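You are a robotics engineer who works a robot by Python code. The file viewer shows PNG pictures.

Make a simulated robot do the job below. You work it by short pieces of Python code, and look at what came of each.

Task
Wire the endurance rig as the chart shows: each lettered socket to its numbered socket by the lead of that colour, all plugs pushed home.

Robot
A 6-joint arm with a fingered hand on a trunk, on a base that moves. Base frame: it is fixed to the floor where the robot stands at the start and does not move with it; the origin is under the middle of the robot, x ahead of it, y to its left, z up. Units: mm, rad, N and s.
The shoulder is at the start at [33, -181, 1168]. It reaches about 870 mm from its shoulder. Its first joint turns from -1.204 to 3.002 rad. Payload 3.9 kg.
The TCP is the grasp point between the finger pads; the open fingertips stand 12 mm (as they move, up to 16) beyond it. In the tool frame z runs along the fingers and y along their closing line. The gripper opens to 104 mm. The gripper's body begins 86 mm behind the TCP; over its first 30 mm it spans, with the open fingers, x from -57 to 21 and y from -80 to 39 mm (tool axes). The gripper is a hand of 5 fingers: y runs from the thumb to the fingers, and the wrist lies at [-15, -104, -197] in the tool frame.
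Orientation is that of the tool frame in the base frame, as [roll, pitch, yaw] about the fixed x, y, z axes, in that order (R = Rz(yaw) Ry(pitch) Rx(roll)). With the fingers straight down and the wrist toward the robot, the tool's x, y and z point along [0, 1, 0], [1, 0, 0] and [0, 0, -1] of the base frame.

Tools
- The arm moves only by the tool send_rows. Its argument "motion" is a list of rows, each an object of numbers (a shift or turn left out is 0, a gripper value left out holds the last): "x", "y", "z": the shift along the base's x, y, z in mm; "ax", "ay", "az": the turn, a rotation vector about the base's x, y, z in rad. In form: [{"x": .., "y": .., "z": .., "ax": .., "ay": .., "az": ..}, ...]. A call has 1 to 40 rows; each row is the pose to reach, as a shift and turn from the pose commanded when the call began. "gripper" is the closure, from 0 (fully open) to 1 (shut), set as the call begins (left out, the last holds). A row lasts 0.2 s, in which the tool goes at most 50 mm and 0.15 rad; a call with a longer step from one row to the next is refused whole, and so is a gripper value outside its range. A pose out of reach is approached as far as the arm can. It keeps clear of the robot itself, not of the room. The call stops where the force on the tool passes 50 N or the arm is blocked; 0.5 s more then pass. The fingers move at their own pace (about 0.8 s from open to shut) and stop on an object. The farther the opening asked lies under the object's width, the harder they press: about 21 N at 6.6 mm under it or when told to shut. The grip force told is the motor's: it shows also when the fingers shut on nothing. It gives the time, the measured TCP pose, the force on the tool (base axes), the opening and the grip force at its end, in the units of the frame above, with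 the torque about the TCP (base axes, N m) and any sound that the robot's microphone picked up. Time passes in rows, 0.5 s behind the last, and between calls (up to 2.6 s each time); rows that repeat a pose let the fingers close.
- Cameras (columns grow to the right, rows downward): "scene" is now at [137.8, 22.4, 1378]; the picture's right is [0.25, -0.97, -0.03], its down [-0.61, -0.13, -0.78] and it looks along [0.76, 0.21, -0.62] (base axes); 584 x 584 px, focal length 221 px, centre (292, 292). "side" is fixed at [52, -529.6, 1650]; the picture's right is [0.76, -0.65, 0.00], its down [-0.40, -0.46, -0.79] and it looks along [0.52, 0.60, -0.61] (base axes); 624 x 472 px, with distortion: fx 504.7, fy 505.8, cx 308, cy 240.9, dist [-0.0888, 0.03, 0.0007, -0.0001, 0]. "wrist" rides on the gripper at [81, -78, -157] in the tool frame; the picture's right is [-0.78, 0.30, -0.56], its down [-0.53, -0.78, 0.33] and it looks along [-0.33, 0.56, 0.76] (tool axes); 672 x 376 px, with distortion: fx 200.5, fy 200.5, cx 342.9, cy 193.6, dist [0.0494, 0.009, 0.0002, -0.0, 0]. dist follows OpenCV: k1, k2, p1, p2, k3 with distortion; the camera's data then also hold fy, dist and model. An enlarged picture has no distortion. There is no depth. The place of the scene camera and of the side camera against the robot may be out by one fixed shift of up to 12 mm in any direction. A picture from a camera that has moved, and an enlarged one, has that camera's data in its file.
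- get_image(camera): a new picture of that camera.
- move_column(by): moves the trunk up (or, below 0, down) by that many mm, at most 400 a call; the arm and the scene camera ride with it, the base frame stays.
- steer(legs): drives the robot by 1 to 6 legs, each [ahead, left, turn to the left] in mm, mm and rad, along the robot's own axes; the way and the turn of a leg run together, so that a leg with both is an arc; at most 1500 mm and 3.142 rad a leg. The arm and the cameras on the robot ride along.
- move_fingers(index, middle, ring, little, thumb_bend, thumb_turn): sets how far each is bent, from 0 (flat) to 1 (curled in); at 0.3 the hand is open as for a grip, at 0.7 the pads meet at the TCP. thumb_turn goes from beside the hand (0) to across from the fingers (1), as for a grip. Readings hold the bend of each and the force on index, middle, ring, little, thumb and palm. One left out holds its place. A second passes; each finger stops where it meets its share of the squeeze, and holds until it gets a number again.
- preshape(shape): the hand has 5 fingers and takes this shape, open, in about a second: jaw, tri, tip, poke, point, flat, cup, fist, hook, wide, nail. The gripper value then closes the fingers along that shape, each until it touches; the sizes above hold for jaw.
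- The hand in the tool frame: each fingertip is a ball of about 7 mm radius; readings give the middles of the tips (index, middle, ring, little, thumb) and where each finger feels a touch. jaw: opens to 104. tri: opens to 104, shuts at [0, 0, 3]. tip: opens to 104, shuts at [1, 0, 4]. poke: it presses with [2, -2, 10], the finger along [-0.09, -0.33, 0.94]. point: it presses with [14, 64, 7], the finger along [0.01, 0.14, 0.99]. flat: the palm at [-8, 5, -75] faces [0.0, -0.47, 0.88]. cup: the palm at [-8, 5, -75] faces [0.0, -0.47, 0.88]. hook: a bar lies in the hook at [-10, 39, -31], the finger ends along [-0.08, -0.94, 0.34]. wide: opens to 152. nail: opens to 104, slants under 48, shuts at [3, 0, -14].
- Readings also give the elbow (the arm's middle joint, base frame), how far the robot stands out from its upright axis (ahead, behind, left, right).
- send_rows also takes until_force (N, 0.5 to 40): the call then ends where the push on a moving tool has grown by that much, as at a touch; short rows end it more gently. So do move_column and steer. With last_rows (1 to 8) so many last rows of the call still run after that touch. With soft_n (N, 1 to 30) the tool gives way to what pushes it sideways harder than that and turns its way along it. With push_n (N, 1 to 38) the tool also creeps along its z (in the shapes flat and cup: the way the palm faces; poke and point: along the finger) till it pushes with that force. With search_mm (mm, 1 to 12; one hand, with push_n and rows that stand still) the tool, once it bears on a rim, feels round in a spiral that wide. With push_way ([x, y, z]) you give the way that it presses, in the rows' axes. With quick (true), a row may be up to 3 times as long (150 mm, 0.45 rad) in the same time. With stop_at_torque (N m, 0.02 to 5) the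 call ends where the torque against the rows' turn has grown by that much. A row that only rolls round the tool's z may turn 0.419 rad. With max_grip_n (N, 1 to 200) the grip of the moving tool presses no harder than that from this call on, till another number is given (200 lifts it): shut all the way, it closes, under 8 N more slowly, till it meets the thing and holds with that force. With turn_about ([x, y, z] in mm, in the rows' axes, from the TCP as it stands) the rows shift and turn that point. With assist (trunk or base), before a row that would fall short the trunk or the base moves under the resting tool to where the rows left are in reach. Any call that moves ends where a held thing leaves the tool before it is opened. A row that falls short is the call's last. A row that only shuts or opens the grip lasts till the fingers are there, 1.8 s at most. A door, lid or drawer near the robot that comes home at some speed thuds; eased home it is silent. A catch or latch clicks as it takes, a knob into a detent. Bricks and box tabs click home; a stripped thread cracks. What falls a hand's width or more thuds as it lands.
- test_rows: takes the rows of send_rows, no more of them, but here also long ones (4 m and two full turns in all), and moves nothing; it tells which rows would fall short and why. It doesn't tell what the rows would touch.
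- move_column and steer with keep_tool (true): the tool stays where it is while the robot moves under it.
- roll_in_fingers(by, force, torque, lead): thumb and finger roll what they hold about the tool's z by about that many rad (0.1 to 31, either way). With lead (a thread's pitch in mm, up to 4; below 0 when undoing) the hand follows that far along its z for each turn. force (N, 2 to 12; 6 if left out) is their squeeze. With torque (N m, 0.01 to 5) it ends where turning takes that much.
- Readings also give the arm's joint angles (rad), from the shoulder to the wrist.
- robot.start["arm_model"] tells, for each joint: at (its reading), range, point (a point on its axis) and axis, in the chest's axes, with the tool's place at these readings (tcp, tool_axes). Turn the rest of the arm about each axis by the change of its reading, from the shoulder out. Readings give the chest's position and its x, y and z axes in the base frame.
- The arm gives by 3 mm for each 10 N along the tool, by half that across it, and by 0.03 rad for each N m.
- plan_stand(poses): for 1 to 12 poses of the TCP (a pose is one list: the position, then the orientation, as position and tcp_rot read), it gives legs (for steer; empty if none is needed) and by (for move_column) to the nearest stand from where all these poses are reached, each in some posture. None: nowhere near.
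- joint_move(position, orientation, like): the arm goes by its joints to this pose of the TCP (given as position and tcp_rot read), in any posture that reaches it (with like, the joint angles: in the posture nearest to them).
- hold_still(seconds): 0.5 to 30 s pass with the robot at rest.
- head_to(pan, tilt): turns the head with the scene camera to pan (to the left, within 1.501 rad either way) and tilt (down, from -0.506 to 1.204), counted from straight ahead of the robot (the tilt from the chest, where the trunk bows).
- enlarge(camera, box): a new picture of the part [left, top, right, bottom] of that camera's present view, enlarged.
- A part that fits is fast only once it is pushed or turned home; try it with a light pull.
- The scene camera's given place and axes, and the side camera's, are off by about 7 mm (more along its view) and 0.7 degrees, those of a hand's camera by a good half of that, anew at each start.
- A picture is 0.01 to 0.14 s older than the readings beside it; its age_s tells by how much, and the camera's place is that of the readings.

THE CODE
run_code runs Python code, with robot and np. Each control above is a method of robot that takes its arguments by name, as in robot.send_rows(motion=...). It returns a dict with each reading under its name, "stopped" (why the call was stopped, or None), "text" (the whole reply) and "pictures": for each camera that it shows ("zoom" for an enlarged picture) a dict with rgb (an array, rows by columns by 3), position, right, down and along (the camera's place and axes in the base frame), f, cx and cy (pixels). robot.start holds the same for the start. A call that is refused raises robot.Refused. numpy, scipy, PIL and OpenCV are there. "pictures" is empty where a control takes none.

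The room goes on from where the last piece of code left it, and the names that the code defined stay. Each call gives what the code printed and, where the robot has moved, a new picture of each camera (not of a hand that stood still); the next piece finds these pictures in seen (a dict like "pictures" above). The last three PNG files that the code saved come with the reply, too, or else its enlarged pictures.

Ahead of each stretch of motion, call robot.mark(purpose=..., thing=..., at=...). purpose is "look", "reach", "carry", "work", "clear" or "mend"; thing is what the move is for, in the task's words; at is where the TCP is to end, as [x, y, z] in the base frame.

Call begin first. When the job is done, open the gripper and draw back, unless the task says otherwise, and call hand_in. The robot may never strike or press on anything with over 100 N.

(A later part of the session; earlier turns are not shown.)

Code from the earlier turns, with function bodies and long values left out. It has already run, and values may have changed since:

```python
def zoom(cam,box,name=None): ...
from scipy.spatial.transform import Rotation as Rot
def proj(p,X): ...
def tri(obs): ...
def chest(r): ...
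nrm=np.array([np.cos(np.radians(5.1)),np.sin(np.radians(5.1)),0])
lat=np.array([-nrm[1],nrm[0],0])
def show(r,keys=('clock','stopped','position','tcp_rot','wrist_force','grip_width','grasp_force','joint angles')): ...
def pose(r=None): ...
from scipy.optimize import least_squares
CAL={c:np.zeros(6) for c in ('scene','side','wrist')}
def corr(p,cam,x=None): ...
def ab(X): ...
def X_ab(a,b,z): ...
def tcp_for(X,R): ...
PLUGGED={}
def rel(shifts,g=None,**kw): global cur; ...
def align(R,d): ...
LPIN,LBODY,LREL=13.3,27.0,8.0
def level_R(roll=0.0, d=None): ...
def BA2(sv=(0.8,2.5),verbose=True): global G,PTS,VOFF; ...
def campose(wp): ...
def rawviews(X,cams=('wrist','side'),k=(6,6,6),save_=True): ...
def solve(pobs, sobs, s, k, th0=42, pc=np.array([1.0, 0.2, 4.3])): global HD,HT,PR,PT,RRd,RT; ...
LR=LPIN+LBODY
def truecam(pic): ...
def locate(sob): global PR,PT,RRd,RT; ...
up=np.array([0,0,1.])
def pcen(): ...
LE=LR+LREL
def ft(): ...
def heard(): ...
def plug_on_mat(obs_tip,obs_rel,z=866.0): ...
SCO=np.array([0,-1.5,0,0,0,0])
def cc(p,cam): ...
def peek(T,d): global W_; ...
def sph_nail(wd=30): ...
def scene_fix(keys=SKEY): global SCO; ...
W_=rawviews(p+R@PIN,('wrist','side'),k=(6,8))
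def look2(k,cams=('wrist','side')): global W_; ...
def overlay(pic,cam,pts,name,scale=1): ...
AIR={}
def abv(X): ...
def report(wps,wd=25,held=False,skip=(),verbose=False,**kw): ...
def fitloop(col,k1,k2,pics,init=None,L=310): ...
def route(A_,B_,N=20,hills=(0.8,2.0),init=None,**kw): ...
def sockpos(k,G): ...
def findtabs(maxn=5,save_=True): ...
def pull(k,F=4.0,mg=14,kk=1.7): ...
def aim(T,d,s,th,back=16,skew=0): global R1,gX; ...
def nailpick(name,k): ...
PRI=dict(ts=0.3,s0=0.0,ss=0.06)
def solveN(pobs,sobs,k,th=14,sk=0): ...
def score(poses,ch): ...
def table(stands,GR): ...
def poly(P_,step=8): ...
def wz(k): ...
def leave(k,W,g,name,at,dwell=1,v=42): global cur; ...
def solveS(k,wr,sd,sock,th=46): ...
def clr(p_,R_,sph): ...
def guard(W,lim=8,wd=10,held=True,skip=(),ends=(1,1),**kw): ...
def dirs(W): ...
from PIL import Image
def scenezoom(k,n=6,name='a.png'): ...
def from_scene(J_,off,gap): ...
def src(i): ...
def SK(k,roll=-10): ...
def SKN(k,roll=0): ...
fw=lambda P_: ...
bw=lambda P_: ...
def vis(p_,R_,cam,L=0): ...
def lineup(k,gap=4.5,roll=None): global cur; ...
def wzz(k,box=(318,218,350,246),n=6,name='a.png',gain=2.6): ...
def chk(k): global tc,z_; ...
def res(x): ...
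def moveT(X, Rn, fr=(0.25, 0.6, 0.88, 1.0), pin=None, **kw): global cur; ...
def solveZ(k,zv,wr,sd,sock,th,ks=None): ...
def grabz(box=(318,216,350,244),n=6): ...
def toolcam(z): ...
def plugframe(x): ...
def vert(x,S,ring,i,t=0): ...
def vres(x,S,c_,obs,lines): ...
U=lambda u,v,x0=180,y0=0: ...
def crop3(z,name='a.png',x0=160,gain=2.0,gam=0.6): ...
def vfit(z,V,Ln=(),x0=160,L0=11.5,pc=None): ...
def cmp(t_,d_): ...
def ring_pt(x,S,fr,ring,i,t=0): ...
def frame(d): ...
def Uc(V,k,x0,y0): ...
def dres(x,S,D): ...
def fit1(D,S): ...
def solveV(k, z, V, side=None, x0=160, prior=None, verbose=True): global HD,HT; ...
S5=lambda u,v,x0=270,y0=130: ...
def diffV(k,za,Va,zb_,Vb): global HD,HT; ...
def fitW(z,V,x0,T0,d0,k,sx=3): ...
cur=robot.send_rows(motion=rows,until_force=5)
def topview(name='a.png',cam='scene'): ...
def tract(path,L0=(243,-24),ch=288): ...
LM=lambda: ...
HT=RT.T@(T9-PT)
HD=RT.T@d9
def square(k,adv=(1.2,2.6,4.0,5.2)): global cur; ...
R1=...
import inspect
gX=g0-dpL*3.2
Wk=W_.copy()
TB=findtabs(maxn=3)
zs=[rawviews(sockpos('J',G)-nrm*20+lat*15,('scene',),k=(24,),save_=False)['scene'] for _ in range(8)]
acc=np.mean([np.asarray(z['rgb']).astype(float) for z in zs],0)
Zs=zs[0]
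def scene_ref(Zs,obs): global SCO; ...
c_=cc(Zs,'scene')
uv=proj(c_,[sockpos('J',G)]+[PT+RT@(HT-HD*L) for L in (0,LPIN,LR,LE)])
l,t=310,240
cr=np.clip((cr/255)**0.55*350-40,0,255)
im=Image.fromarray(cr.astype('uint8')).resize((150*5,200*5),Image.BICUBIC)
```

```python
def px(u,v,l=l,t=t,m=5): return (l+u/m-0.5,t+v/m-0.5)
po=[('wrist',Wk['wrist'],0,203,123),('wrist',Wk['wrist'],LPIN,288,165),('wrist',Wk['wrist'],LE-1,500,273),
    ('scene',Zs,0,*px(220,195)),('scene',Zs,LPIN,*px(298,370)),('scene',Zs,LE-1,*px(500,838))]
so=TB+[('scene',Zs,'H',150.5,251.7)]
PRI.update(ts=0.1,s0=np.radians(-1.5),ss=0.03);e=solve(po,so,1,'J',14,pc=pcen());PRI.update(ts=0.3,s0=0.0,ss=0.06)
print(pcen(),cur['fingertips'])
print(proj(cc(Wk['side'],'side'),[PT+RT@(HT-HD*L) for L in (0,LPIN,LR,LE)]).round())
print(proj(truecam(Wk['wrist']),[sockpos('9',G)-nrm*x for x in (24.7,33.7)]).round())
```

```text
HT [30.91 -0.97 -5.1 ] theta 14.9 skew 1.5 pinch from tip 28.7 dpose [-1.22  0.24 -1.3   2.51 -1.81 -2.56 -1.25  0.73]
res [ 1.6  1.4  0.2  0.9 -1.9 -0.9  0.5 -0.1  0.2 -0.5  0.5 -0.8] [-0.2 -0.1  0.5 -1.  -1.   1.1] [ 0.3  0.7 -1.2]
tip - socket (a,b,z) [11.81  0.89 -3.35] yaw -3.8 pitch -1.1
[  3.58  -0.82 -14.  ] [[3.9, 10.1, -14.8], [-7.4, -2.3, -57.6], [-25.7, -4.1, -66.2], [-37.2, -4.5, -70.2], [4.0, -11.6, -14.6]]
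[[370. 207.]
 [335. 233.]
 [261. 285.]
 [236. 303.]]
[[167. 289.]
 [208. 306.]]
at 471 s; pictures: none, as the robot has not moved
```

```python
def lineup2(k,gap=3.5,roll=None,off=np.zeros(3)):
    global cur
    RI=align(RT,nrm) if roll is None else level_R(np.radians(roll));a=Rot.from_matrix(RI@RT.T).as_rotvec();t0=PT+RT@HT;t1=sockpos(k,G)-nrm*gap+off
    rows=[]
    for f in (0.6,1.0):
        d=t0+(t1-t0)*f-Rot.from_rotvec(a*f).as_matrix()@RT@HT-PT;rows.append(dict(x=float(d[0]),y=float(d[1]),z=float(d[2]),ax=float(a[0]*f),ay=float(a[1]*f),az=float(a[2]*f)))
    print('turn',np.degrees(a).round(1),clr(PT+d,RI,sph_nail(10)))
    robot.mark(purpose='work',thing='plug into socket '+k,at=(PT+d+nrm*(gap+13)).tolist())
    cur=robot.send_rows(motion=rows);show(cur);ft()
def scenecrop(k,X=None,name='b.png',m=5,w=200,h=190,dx=-60,dy=-35,n=8):
    global Zs,CR
    zs=[rawviews(sockpos(k,G)-nrm*20+lat*15,('scene',),k=(24,),save_=False)['scene'] for _ in range(n)];Zs=zs[0]
    acc=np.mean([np.asarray(z['rgb']).astype(float) for z in zs],0);c_=cc(Zs,'scene');u,v=proj(c_,sockpos(k,G))[0].astype(int);l,t=u+dx,v+dy;CR=(l,t,m)
    cr=acc[t:t+h,l:l+w];cr=np.clip((cr/255)**0.55*350-40,0,255);Image.fromarray(cr.astype('uint8')).resize((w*m,h*m),Image.BICUBIC).save(name)
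    p,R=campose(robot.get_image(camera='wrist')['pictures']['wrist'])
    print('socket,tip,front,rear,relief',((proj(c_,[sockpos(k,G)]+[PT+RT@(HT-HD*L) for L in (0,13.7,38.4,47.4)])+0.5-[l,t])*m).round().tolist());return acc
def px(u,v): return (CR[0]+u/CR[2]-0.5,CR[1]+v/CR[2]-0.5)
lineup2('J',3.5)
TB=findtabs(maxn=3,save_=False);print(locate(TB),ab(PT+RT@HT)-ab(sockpos('J',G)))
look2('J',('wrist',));Wk=W_.copy()
acc=scenecrop('J',m=4,w=290,h=200,dx=-210,dy=-30)
```

```text
turn [ 0.1 -1.1  3.8] {'rig': (26.0, 'itip'), 'rail': (42.8, 'cam'), 'mat': (138.8, 'itip'), 'plugs': (73.4, 'ttip'), 'cords': (78.0, 'ttip')}
{'clock': 472.8, 'stopped': None, 'position': [633.0, -159.6, 993.4], 'tcp_rot': [3.141, -0.264, 0.109], 'wrist_force': [-0.1, -0.5, 0.7], 'grip_width': 6.8, 'grasp_force': 5.4, 'joint angles': [0.564, 0.627, 0.0, 1.096, -0.157, -1.593, 1.77]}
  tips [3.9, 10.1, -14.8] [2.3, -11.4, -14.2] touch [[4.1, 5.7, -12.8], None, None, None, [2.9, -5.4, -12.8]]
H 10.6 3.2 [-0.8 -2.1]; J 6.6 3.2 [-1.1 -1.9]; 
[-1.82  1.09 -0.3  -0.88 -1.06  0.35] [ 4.88 -2.09  1.94]
wrist tip,front,rear,relief,socket [[207.0, 127.0], [289.0, 167.0], [449.0, 248.0], [501.0, 274.0], [175.0, 142.0]]
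socket,tip,front,rear,relief [[846.0, 124.0], [914.0, 145.0], [990.0, 287.0], [1131.0, 553.0], [1183.0, 652.0]]
at 473 s; pictures: scene, wrist, side, a.png, b.png
```

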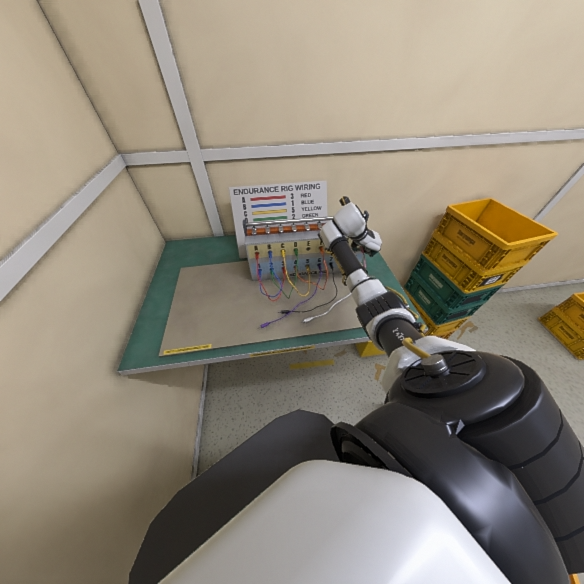

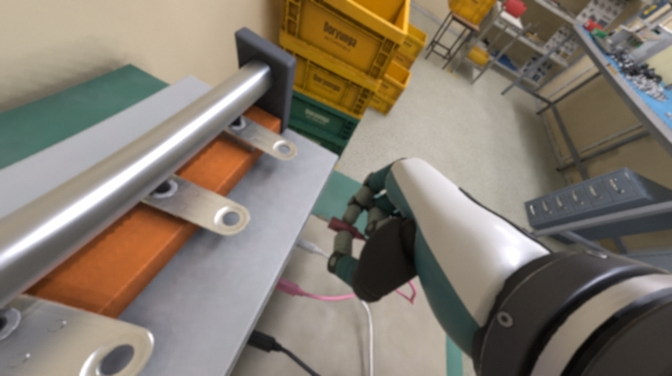

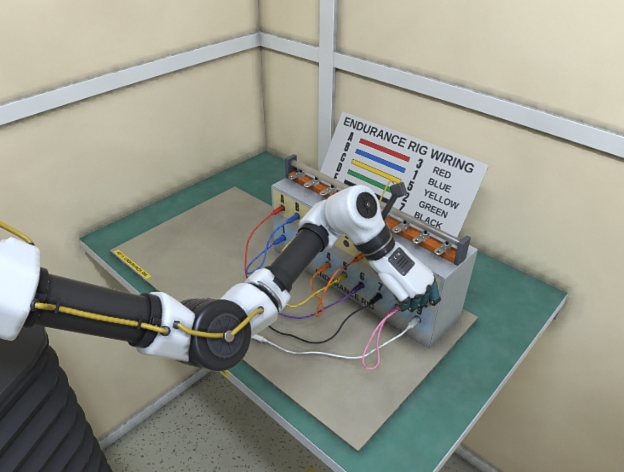

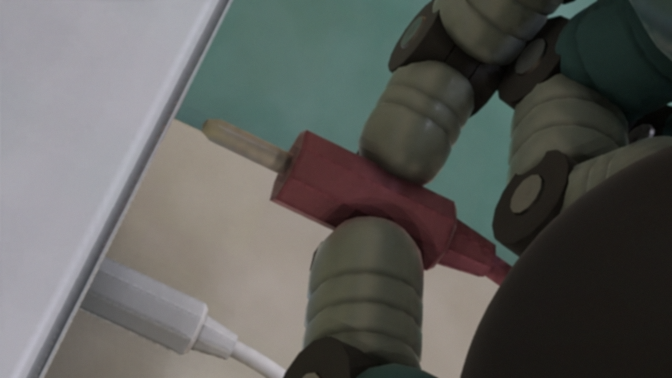

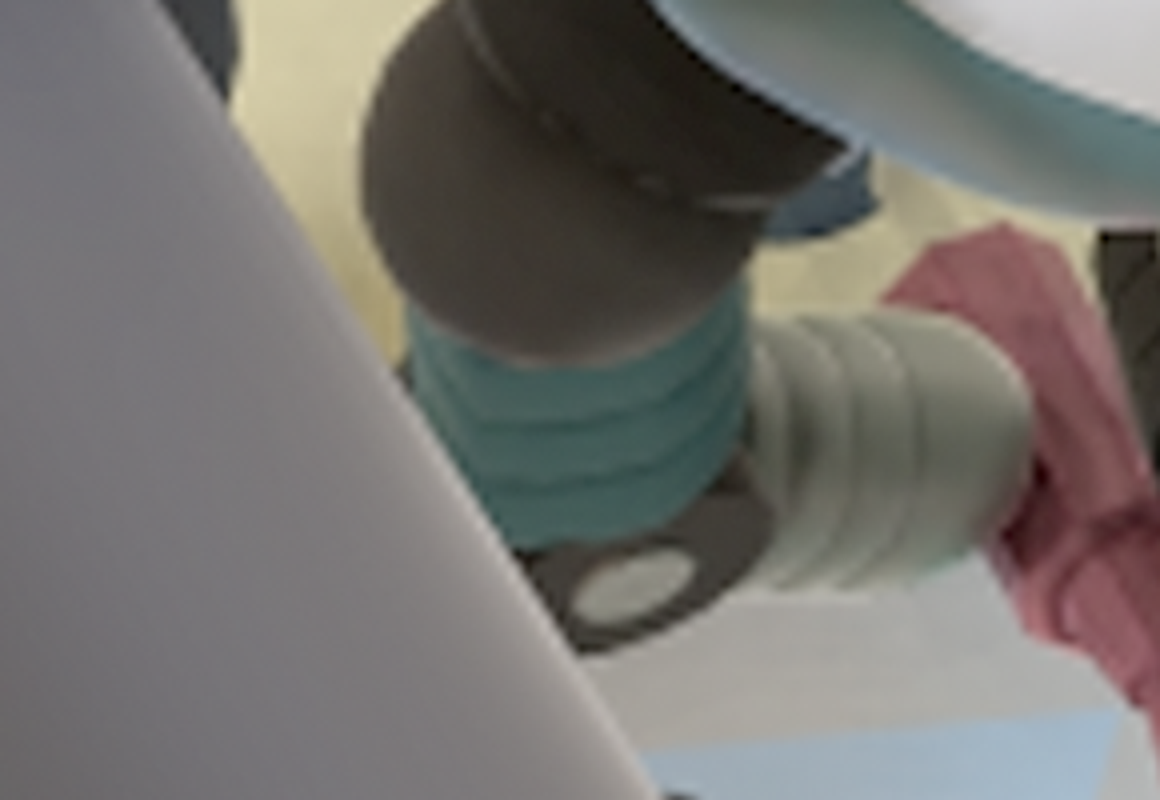

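```python
s=lat*2.5-up*1.5+nrm*2.5
rel([s]);ft()
TB=findtabs(maxn=3,save_=False);print(locate(TB),ab(PT+RT@HT)-ab(sockpos('J',G)))
look2('J',('wrist',));Wk=W_.copy()
acc=scenecrop('J',m=6,w=150,h=130,dx=-50,dy=-30)
```

```text
{'clock': 473.6, 'stopped': None, 'position': [635.8, -155.6, 992.0], 'wrist_force': [0.8, -0.2, 1.0], 'torque': [0.02, 0.01, -0.03], 'grip_width': 6.8, 'grasp_force': 5.3, 'finger forces': [4.7, 0.0, 0.1, 0.0, 4.6, 0.0]}
  tips [3.9, 10.1, -14.8] [2.3, -11.4, -14.2] touch [[3.7, 4.7, -13.1], None, None, None, [3.0, -5.9, -13.2]]
G 12.9 3.2 [-1.  -0.8]; H 9.8 3.2 [-1.6 -0.1]; J 6.3 3.2 [-1.9 -0.1]; 
[-1.62 -0.05  1.12  1.1  -1.6  -0.9 ] [2.35 1.42 0.99]
wrist tip,front,rear,relief,socket [[207.0, 127.0], [289.0, 167.0], [449.0, 248.0], [501.0, 274.0], [207.0, 116.0]]
socket,tip,front,rear,relief [[309.0, 186.0], [299.0, 205.0], [411.0, 419.0], [619.0, 816.0], [696.0, 964.0]]
at 474 s; pictures: scene, wrist, side, a.png, b.png
```

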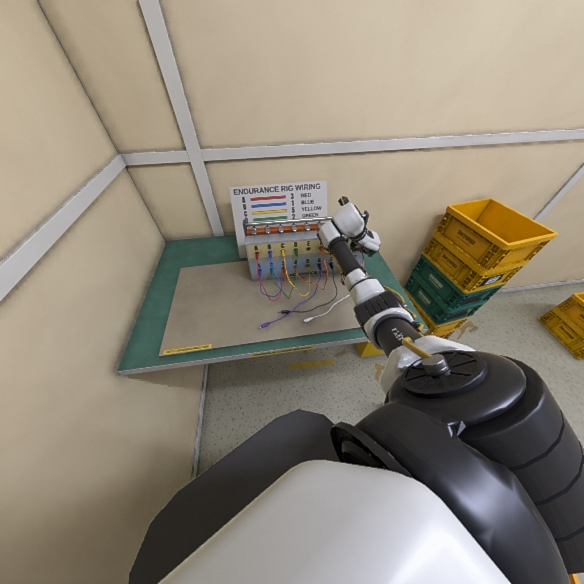

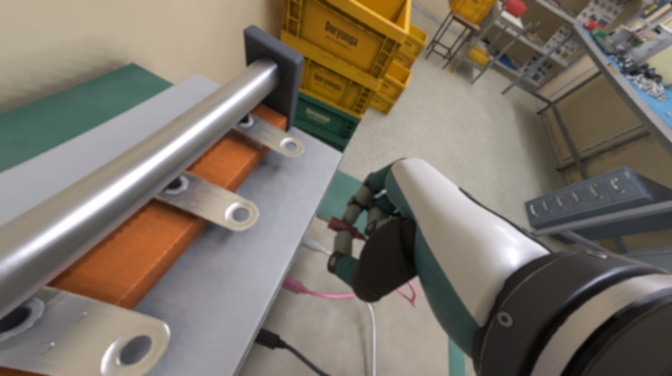

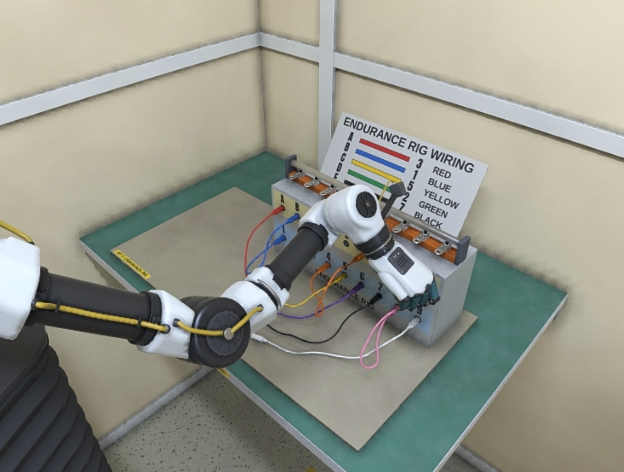

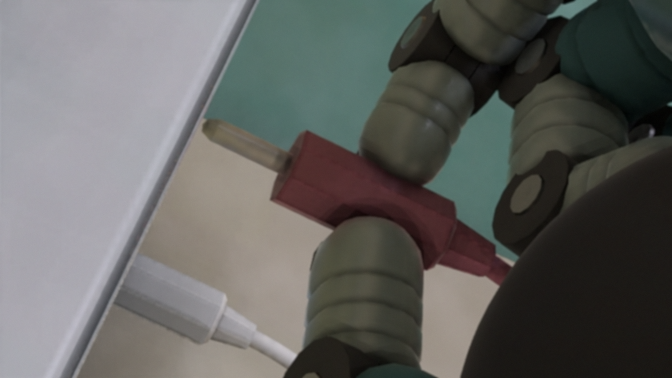

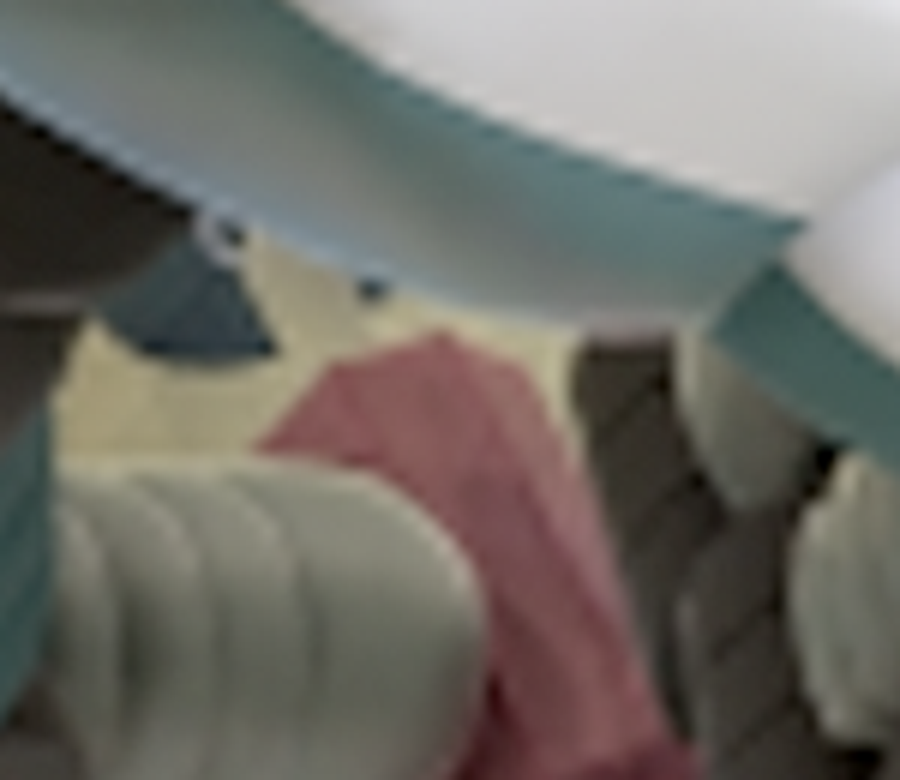

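```python
s=lat*0.2-up*0.3
robot.mark(purpose='work',thing='pink plug into socket J',at=(pose()[0]+s+nrm*16).tolist())
p0,_=pose()
rel([s+nrm*1.5*i for i in range(1,8)],until_force=4);ft();print(heard(),ab(pose()[0])-ab(p0))
acc=scenecrop('J',m=6,w=150,h=130,dx=-50,dy=-30);look2('J',('wrist',))
```

```text
{'clock': 475.7, 'stopped': "stopped in row 7: the force on the tool changed by as much as was asked; the commanded pose now lies on the row's line, as far along as the tool got", 'position': [642.7, -156.2, 991.6], 'wrist_force': [-1.3, -0.8, 0.2], 'torque': [0.01, -0.02, -0.02], 'grip_width': 6.5, 'grasp_force': 11.8, 'finger forces': [9.7, 0.1, 0.0, 0.0, 8.8, 0.0]}
  tips [3.8, 10.0, -13.6] [1.7, -10.2, -16.1] touch [[2.9, 5.4, -13.2], None, None, None, [2.4, -5.7, -14.2]]
[] [-6.82 -1.18 -0.4 ]
socket,tip,front,rear,relief [[304.0, 186.0], [295.0, 205.0], [406.0, 418.0], [614.0, 815.0], [692.0, 964.0]]
wrist tip,front,rear,relief,socket [[207.0, 127.0], [288.0, 167.0], [449.0, 248.0], [501.0, 274.0], [257.0, 159.0]]
at 476 s; pictures: scene, wrist, side, b.png, a.png
```

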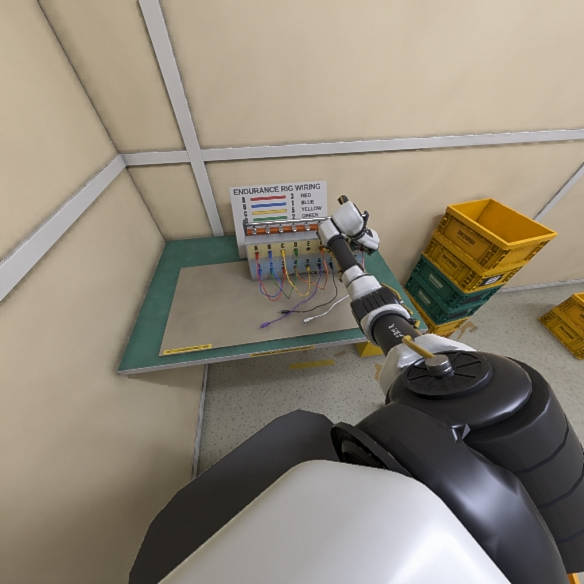

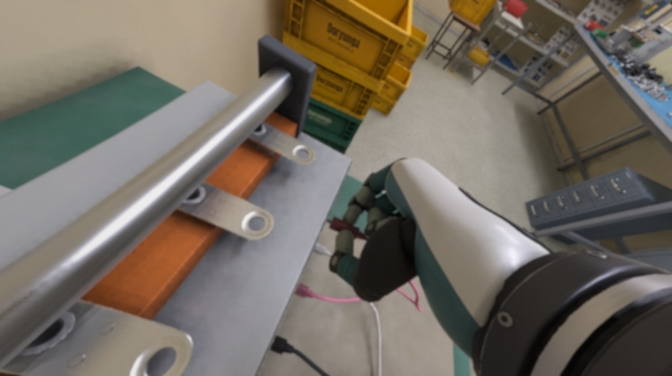

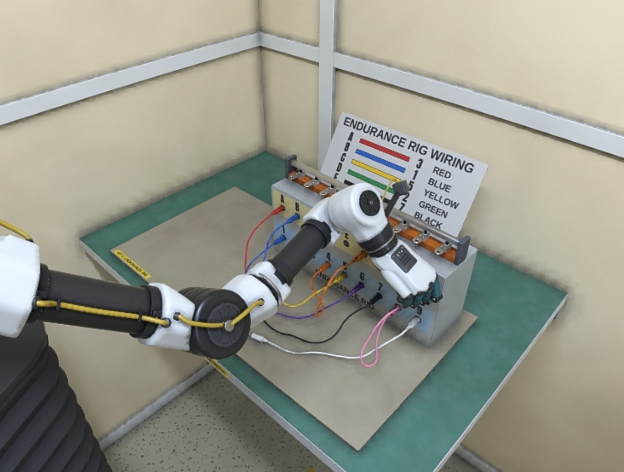

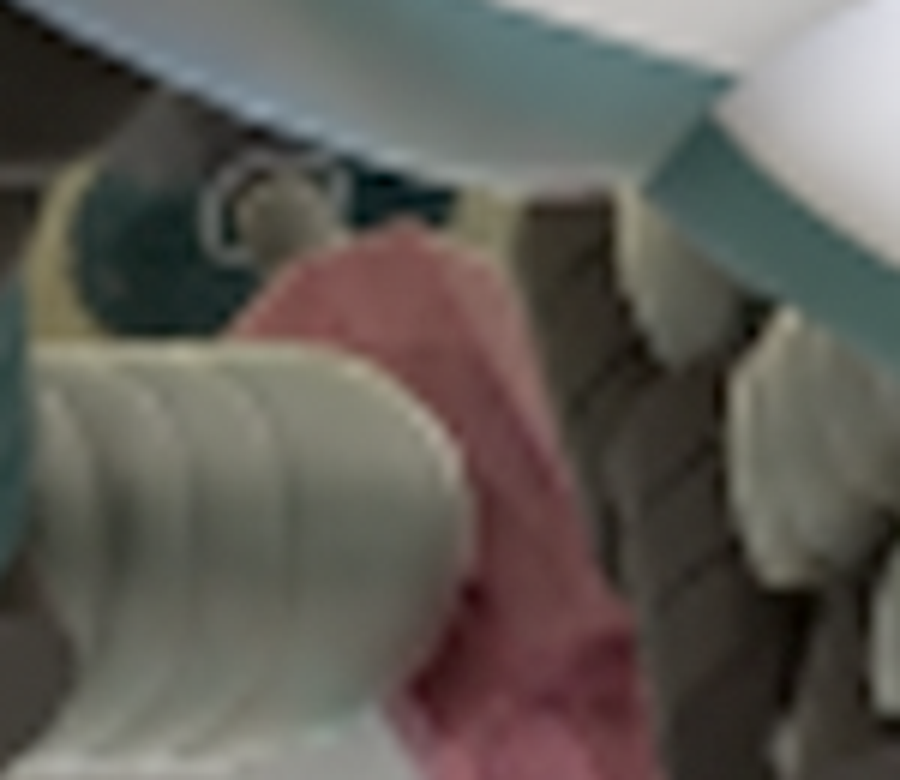

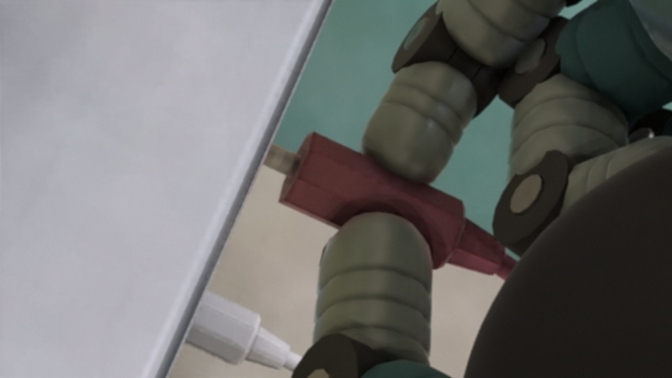

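```python
p0,_=pose()
rel([nrm*2*i-up*0.08*i for i in range(1,13)],until_force=27,g=1.0,max_grip_n=200);ft();print(heard(),ab(pose()[0])-ab(p0))
acc=scenecrop('J',m=6,w=150,h=130,dx=-50,dy=-30);look2('J',('wrist',))
```

```text
{'clock': 478.5, 'stopped': None, 'position': [659.5, -154.0, 990.7], 'wrist_force': [-22.9, 1.4, 2.1], 'torque': [0.02, -0.32, -0.01], 'grip_width': 6.9, 'grasp_force': 21.4, 'finger forces': [17.5, 0.1, 0.0, 0.0, 22.0, 0.0]}
  tips [3.5, 9.4, -13.5] [-0.3, -11.1, -16.8] touch [[3.3, 5.3, -13.1], None, None, None, [-1.8, -5.9, -13.4]]
['heard: snap'] [-16.93   0.78  -0.9 ]
socket,tip,front,rear,relief [[308.0, 186.0], [298.0, 205.0], [409.0, 415.0], [616.0, 807.0], [693.0, 954.0]]
wrist tip,front,rear,relief,socket [[207.0, 127.0], [289.0, 168.0], [449.0, 248.0], [501.0, 274.0], [349.0, 208.0]]
at 478 s; pictures: scene, wrist, side, b.png, a.png
```

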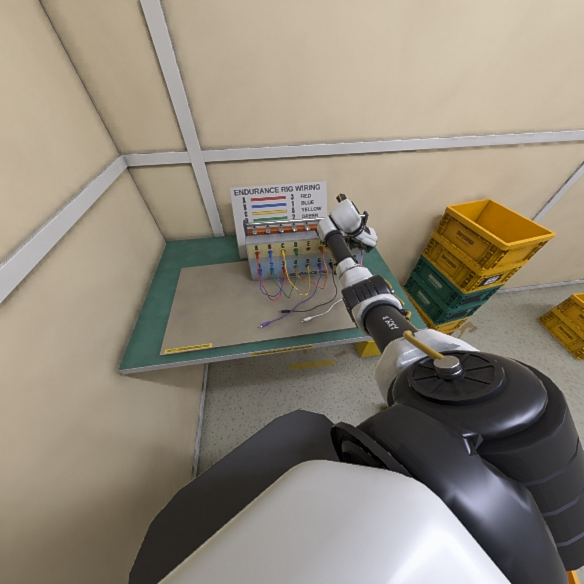

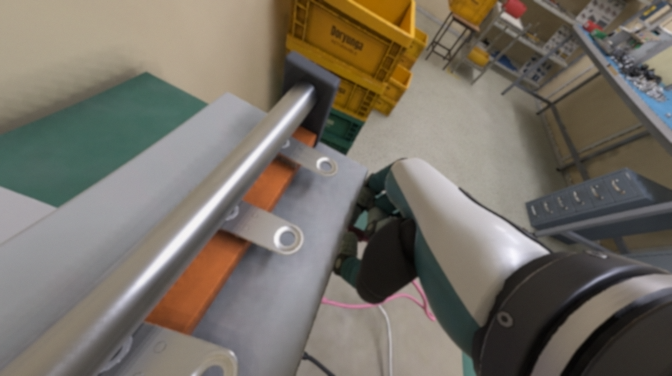

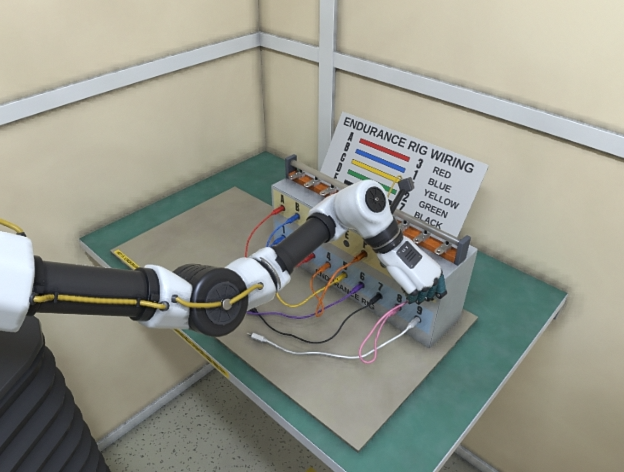

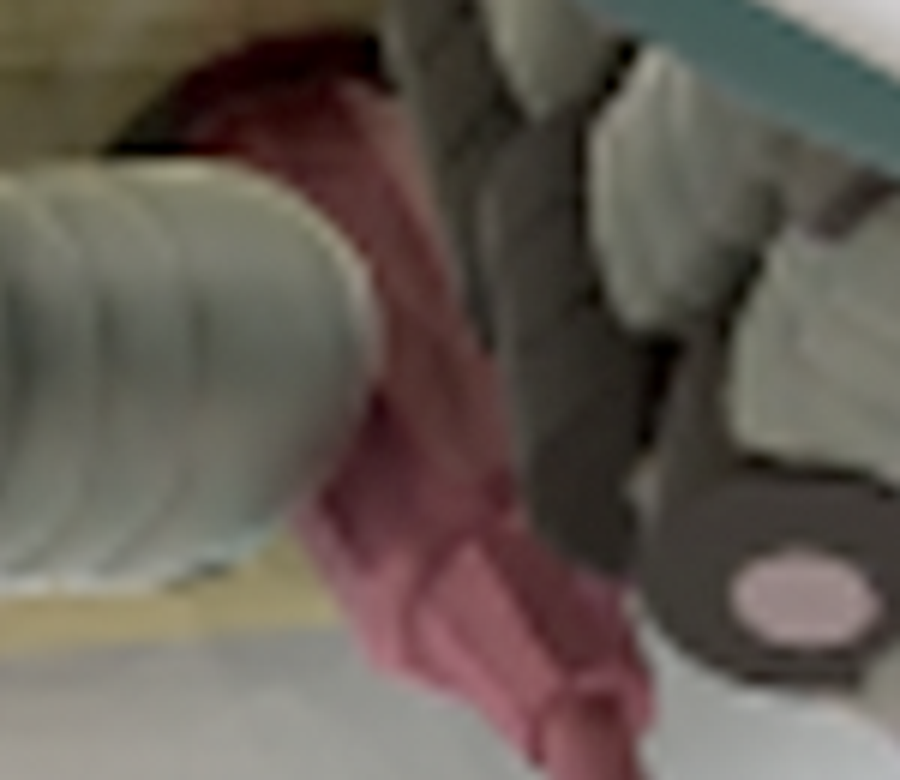

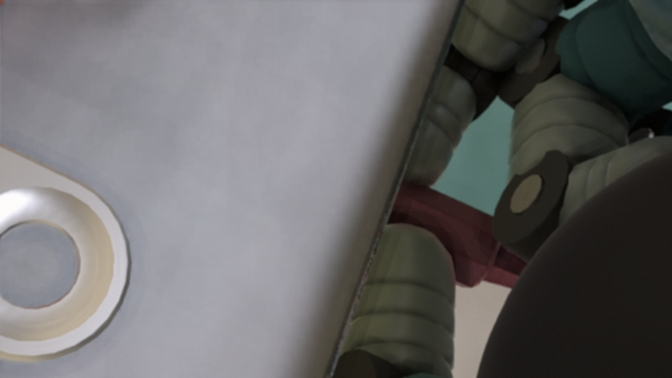

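```python
p0,_=pose()
f=pull('J',F=3,kk=1.8);ft();print(ab(pose()[0])-ab(p0))
PLUGGED['J']='pink'
acc=scenecrop('J',m=4,w=150,h=160,dx=-50,dy=-30,name='c.png')
sd=topview('a.png','side');zb=zoom('side',[240,320,310,372],'b.png')
```

```text
{'clock': 479.3, 'stopped': None, 'position': [655.0, -155.1, 991.3], 'wrist_force': [2.2, -1.1, 0.4], 'torque': [0.02, 0.06, 0.0], 'grip_width': 5.6, 'grasp_force': 12.2, 'finger forces': [14.1, 0.0, 0.0, 0.0, 12.4, 0.0]}
pull force 2.1 []
  tips [3.3, 8.5, -14.4] [0.8, -10.5, -15.8] touch [[3.7, 4.6, -13.2], None, None, None, [0.5, -5.8, -13.7]]
[ 4.58 -0.72  0.6 ]
socket,tip,front,rear,relief [[205.0, 123.0], [199.0, 136.0], [273.0, 279.0], [412.0, 544.0], [464.0, 644.0]]
at 479 s; pictures: scene, wrist, side, c.png, a.png, b.png
```

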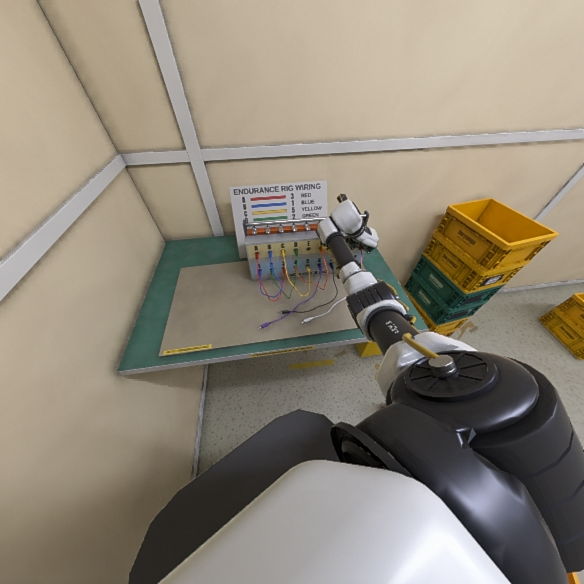

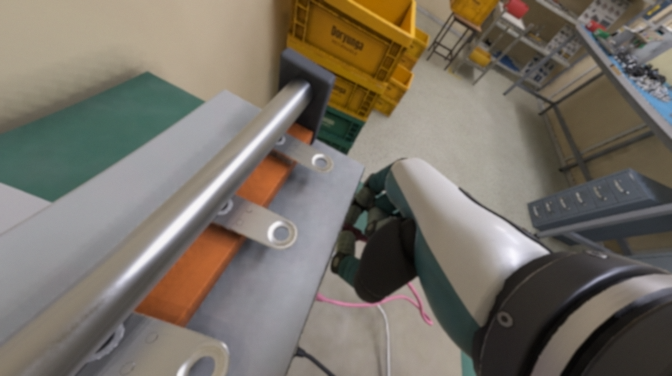

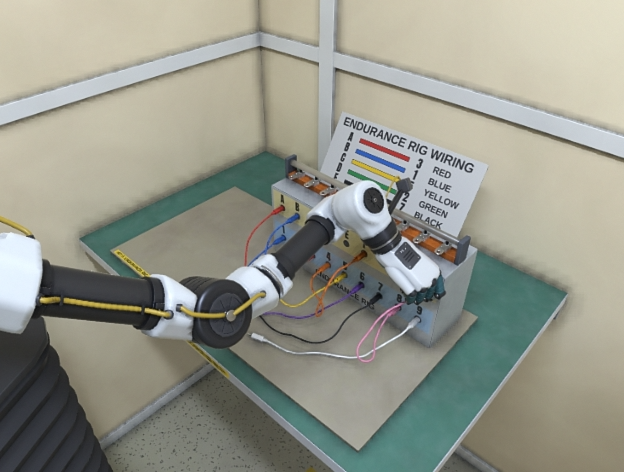

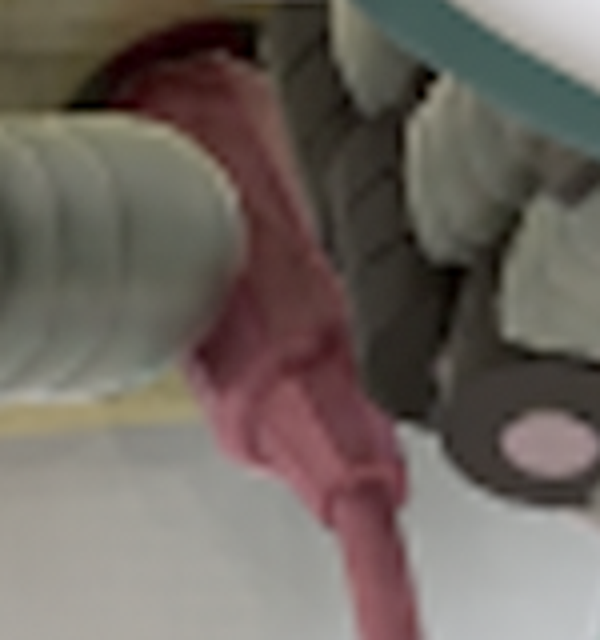

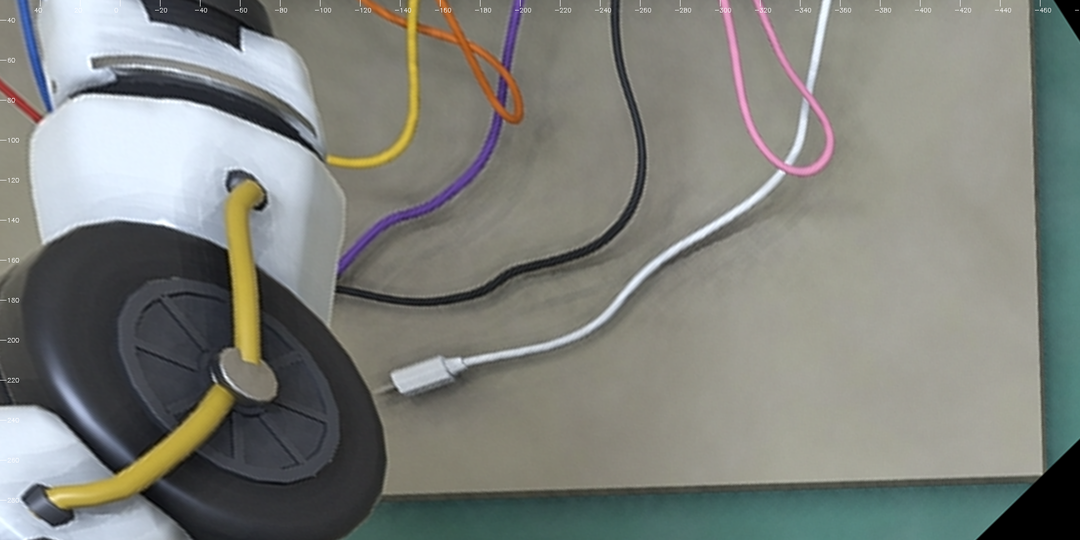

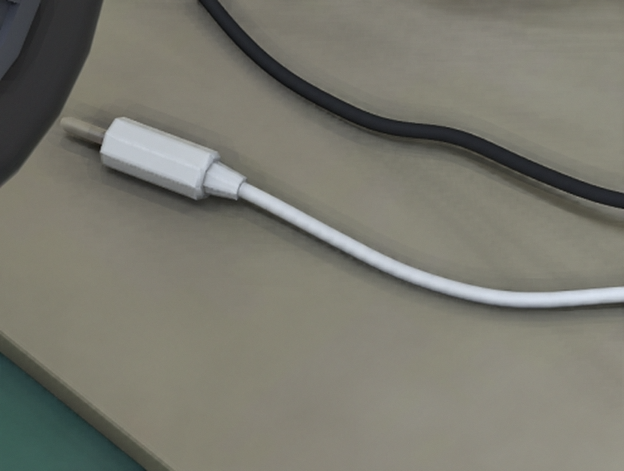

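```python
cb=cc(zb,'side');TwL,dwL=plug_on_mat([(cb,62,122)],[(cb,241,188)])
fs=robot.get_image(camera='side')['pictures']['side'];fw=robot.get_image(camera='wrist')['pictures']['wrist']
X,e_=tri([(cc(fs,'side'),366,362),(cc(fw,'wrist'),429,322)]);print(ab(X),e_)
AIR['pink']=poly([(36,-336,919),(70,-337,912),(110,-345,900),(140,-365,898),(150,-388,915),(130,-392,950),(90,-388,985),(60,-385,1000),(36,-384,1004)],3)
PP=[('side',zoom('side',[320,270,440,380]))]
try:
    AIR['pink']=fitloop('pink','8','J',PP+[('wrist',fw)],init=AIR['pink'],scs=(20,8))
except Exception as ex: print(ex)
print(np.array(AIR['pink'])[::3].round().tolist())
overlay(PP[0][1],'side',[X_ab(*x_) for k_ in ('pink','white','black') for x_ in AIR[k_][::1]],'c.png')
aim(TwL,dwL,1,14,17);print(clr(tcp_for(gX,R1),R1,sph_nail(14)),score([(tcp_for(gX,R1),R1)],chest(cur)))
```

```text
tip [ 228.41 -130.12  866.  ] dir 114.0 len 47.3
[ 157.66 -371.06  923.79] [9.5, 9.5]
pink [[36, -336, 919], [68, -344, 901], [96, -355, 879], [125, -372, 890], [141, -384, 921], [127, -374, 953], [102, -369, 981], [73, -372, 1001], [36, -384, 1004]]
[[36.0, -336.0, 919.0], [57.0, -341.0, 910.0], [75.0, -346.0, 895.0], [93.0, -353.0, 880.0], [113.0, -364.0, 879.0], [129.0, -374.0, 894.0], [139.0, -383.0, 913.0], [137.0, -381.0, 936.0], [125.0, -374.0, 955.0], [110.0, -370.0, 973.0], [93.0, -368.0, 990.0], [73.0, -372.0, 1001.0], [51.0, -380.0, 1003.0]]
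{'rig': (170.0, 'lmcp'), 'rail': (192.0, 'lmcp'), 'mat': (0.0, 'itip'), 'plugs': (129.0, 'lmcp'), 'cords': (21.4, 'imcp')} [(np.float64(0.6083631395562469), np.float64(138.84), array([-0.23,  0.61,  0.  ,  1.87,  0.59, -0.9 ,  0.39]))]
at 479 s; pictures: c.png
```

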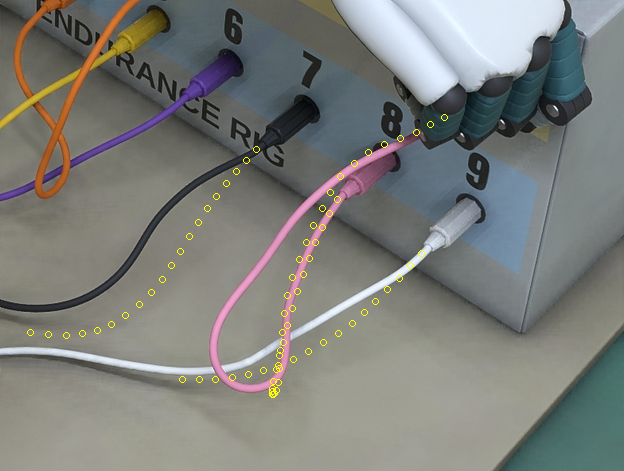

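```python
AIR['pink']=poly([(36,-336,919),(68,-344,901),(96,-355,882),(125,-368,885),(146,-372,910),(138,-372,945),(108,-374,978),(73,-380,999),(36,-384,1004)],3)
p,R=pose();A_=(p-nrm*10+up*26,R);B_=(tcp_for(gX+up*50+dwL*4,R1),R1)
W=[(p-nrm*2+up*4,R),(p-nrm*6+up*15,R),A_]+route(A_,B_,N=18,wd=18,cmin=26,skip=('white',))+[(tcp_for(gX+up*14,R1),R1)]
ok=report(W,wd=16) and guard(W,lim=10,wd=16,held=False,ends=(3,1));print(ok);dirs(W)
```

```text
rows 18 det 75.01 margin 0.36 err 0.1 dq 0.17 {'rig': (12.1, 'itip', 0), 'rail': (34.1, 'itip', 0), 'mat': (14.0, 'itip', 17), 'plugs': (11.6, 'ttip', 0), 'cords': (13.7, 'idip', 15)}
 pinch [[19, -387, 1027], [31, -375, 1040], [41, -363, 1043], [46, -351, 1040], [49, -340, 1033], [52, -329, 1027], [56, -317, 1023], [63, -304, 1021], [75, -289, 1021], [90, -273, 1023], [108, -256, 1023], [126, -238, 1017], [145, -222, 1002], [166, -205, 983], [189, -188, 960], [212, -166, 933], [220, -155, 901], [218, -159, 882]]
every row is in reach
clearances [12, 20, 26, 26, 27, 26, 27, 31, 37, 33, 26, 27, 30, 37, 32, 14, 17, 14]
True
[(5, 0, 0), (5, 0, 0), (5, 0, 0), (11, -1, 1), (17, -2, 1), (23, -3, 1), (29, -4, 1), (36, -4, 0), (42, -4, 0), (49, -4, -1), (56, -4, -1), (62, -4, -1), (68, -4, -1), (74, -5, -1), (80, -5, -1), (86, -5, -2), (91, -4, -2), (97, -4, -2), (102, -3, -1), (107, -2, -1), (112, -1, 0), (112, -1, 0)]
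at 479 s; pictures: scene, wrist, side
```

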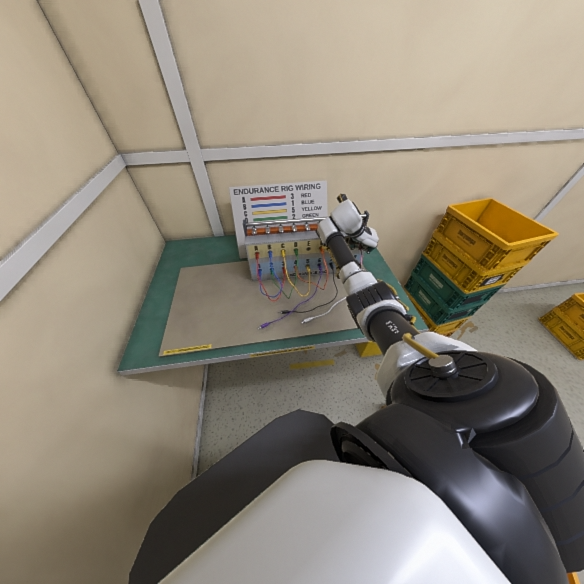

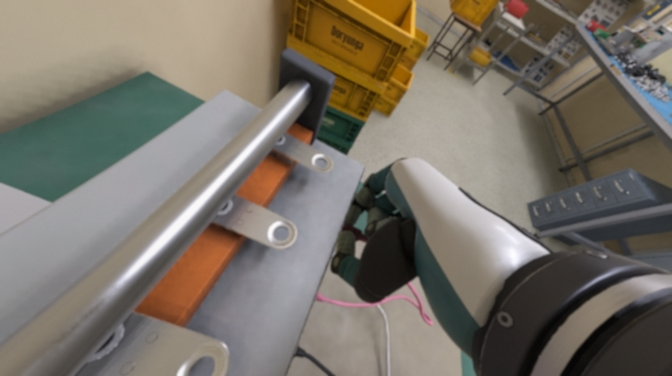

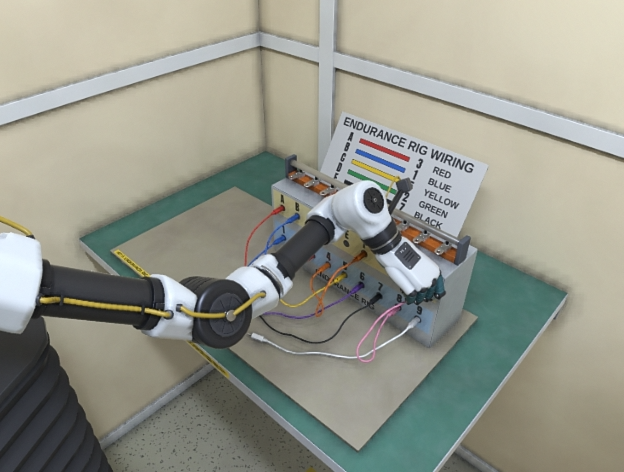

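```python
leave('J',W,0.862,'white lead, left plug',tcp_for(gX,R1));ft();peek(TwL,dwL)
```

```text
every row is in reach
{'clock': 484.1, 'stopped': None, 'position': [427.5, 55.0, 867.2], 'tcp_rot': [3.141, -0.241, 1.992], 'wrist_force': [0.4, 0.5, 0.5], 'grip_width': 13.5, 'grasp_force': 0.0, 'joint angles': [-0.236, 0.642, 0.0, 1.913, 0.593, -0.932, 0.429]}
[] err [-0.13 -0.84  0.37]
  tips [2.7, 14.8, -13.2] [2.0, -15.3, -15.2] touch None
wrist fingers [[386.0, 102.0], [338.0, 282.0]] pinch,tip,relief [[326.0, 207.0], [150.0, 127.0], [427.0, 259.0]]
side fingers [[342.0, 178.0], [288.0, 255.0]] pinch,tip,relief [[318.0, 251.0], [216.0, 217.0], [382.0, 278.0]]
at 484 s; pictures: scene, wrist, side, a.png, b.png
```

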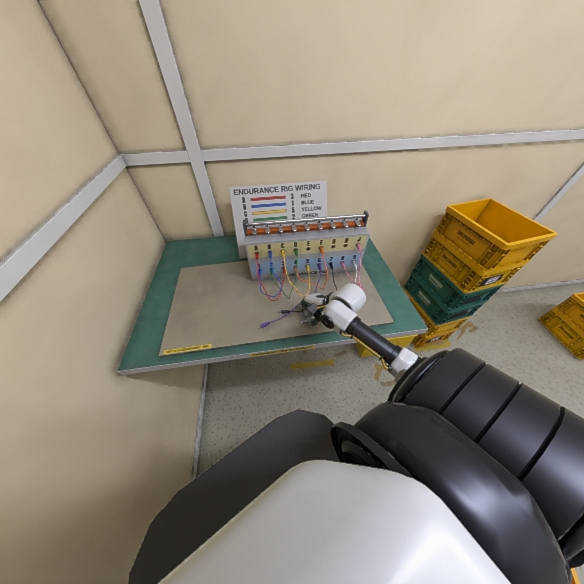

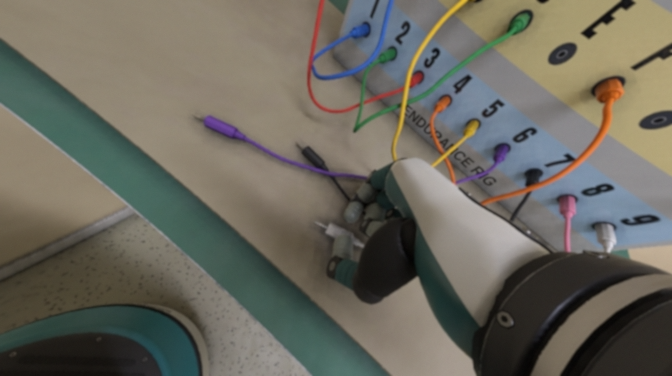

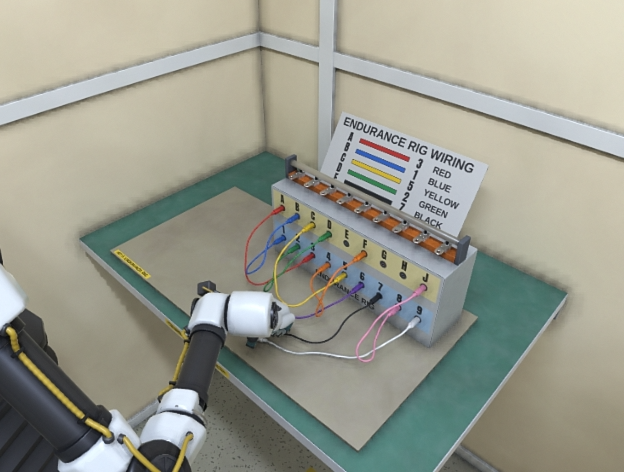

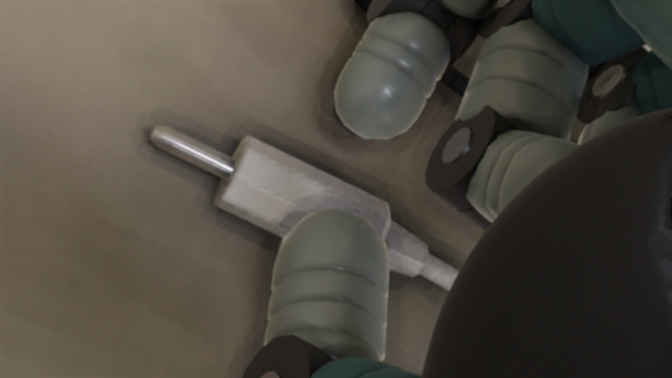

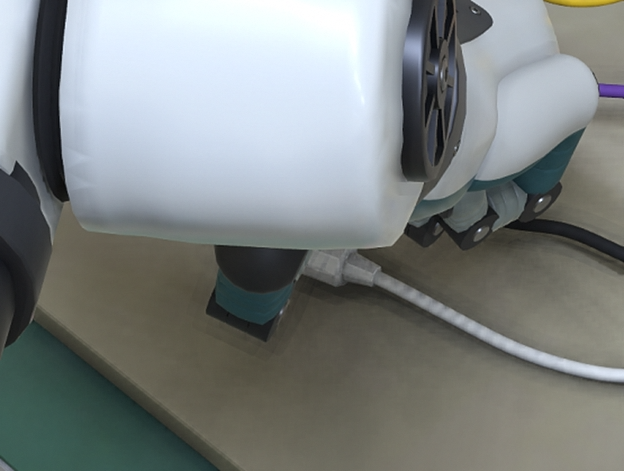

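```python
cw=cc(W_['wrist'],'wrist');T2,d2=plug_on_mat([(cw,151,135)],[(cw,423,263)])
gX=gX+(np.cross([0,0,1.],dwL))*((T2-d2*30-gX)@np.cross([0,0,1.],dwL))*0.7
nailpick('white lead, left plug','G')
```

```text
tip [ 229.21 -131.15  866.  ] dir 114.3 len 48.0
{'clock': 485.0, 'stopped': None, 'position': [426.1, 57.1, 853.7], 'wrist_force': [0.2, 1.1, -0.7], 'torque': [-0.03, 0.02, 0.04], 'grip_width': 13.5, 'grasp_force': 0.1, 'finger forces': [0.0, 0.0, 0.1, 0.0, 0.0, 0.1]}
{'clock': 485.7, 'stopped': None, 'position': [427.8, 57.7, 852.4], 'wrist_force': [0.9, 0.5, 1.6], 'torque': [0.03, -0.03, -0.01], 'grip_width': 13.9, 'grasp_force': 0.1, 'finger forces': [1.3, 0.0, 0.0, 0.0, 0.0, 0.0]}
  tips [2.7, 14.8, -13.2] [2.0, -15.3, -15.2] touch [[-0.3, 16.5, -7.0], None, None, None, None]
  pinch [ 218.16 -156.85  867.08] target [ 219.08 -158.95  867.5 ]
True 867.0776290462342
{'clock': 487.6, 'stopped': None, 'position': [426.9, 55.7, 852.7], 'wrist_force': [-1.2, 0.9, 2.3], 'torque': [-0.02, -0.02, -0.04], 'grip_width': 7.7, 'grasp_force': 11.0, 'finger forces': [8.0, 0.1, 0.0, 0.1, 7.0, 0.0]}
  tips [3.9, 8.6, -13.9] [3.0, -11.8, -15.9] touch [[2.0, 6.0, -12.0], None, None, None, [2.7, -7.3, -15.2]]
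  pinch [ 219.23 -158.77  867.38]
[[2.0, 6.0, -12.0], None, None, None, [2.7, -7.3, -15.2]]
{'clock': 488.7, 'stopped': None, 'position': [426.2, 55.5, 872.8], 'wrist_force': [-0.3, 0.1, 0.1], 'torque': [0.02, 0.0, -0.01], 'grip_width': 6.4, 'grasp_force': 5.1, 'finger forces': [4.5, 0.2, 0.1, 0.0, 4.6, 0.1]}
  tips [4.4, 10.3, -13.9] [2.0, -12.1, -14.8] touch [[2.8, 4.8, -12.8], None, None, None, [2.4, -7.5, -13.6]]
True
wrist tip,front,rear,relief,socket [[205.0, 128.0], [288.0, 167.0], [450.0, 245.0], [501.0, 269.0], [1980.0, -364.0]]
side tip,front,rear,relief,socket [[246.0, 208.0], [291.0, 225.0], [384.0, 258.0], [414.0, 269.0], [1328.0, -278.0]]
at 489 s; pictures: scene, wrist, side, a.png, b.png
```

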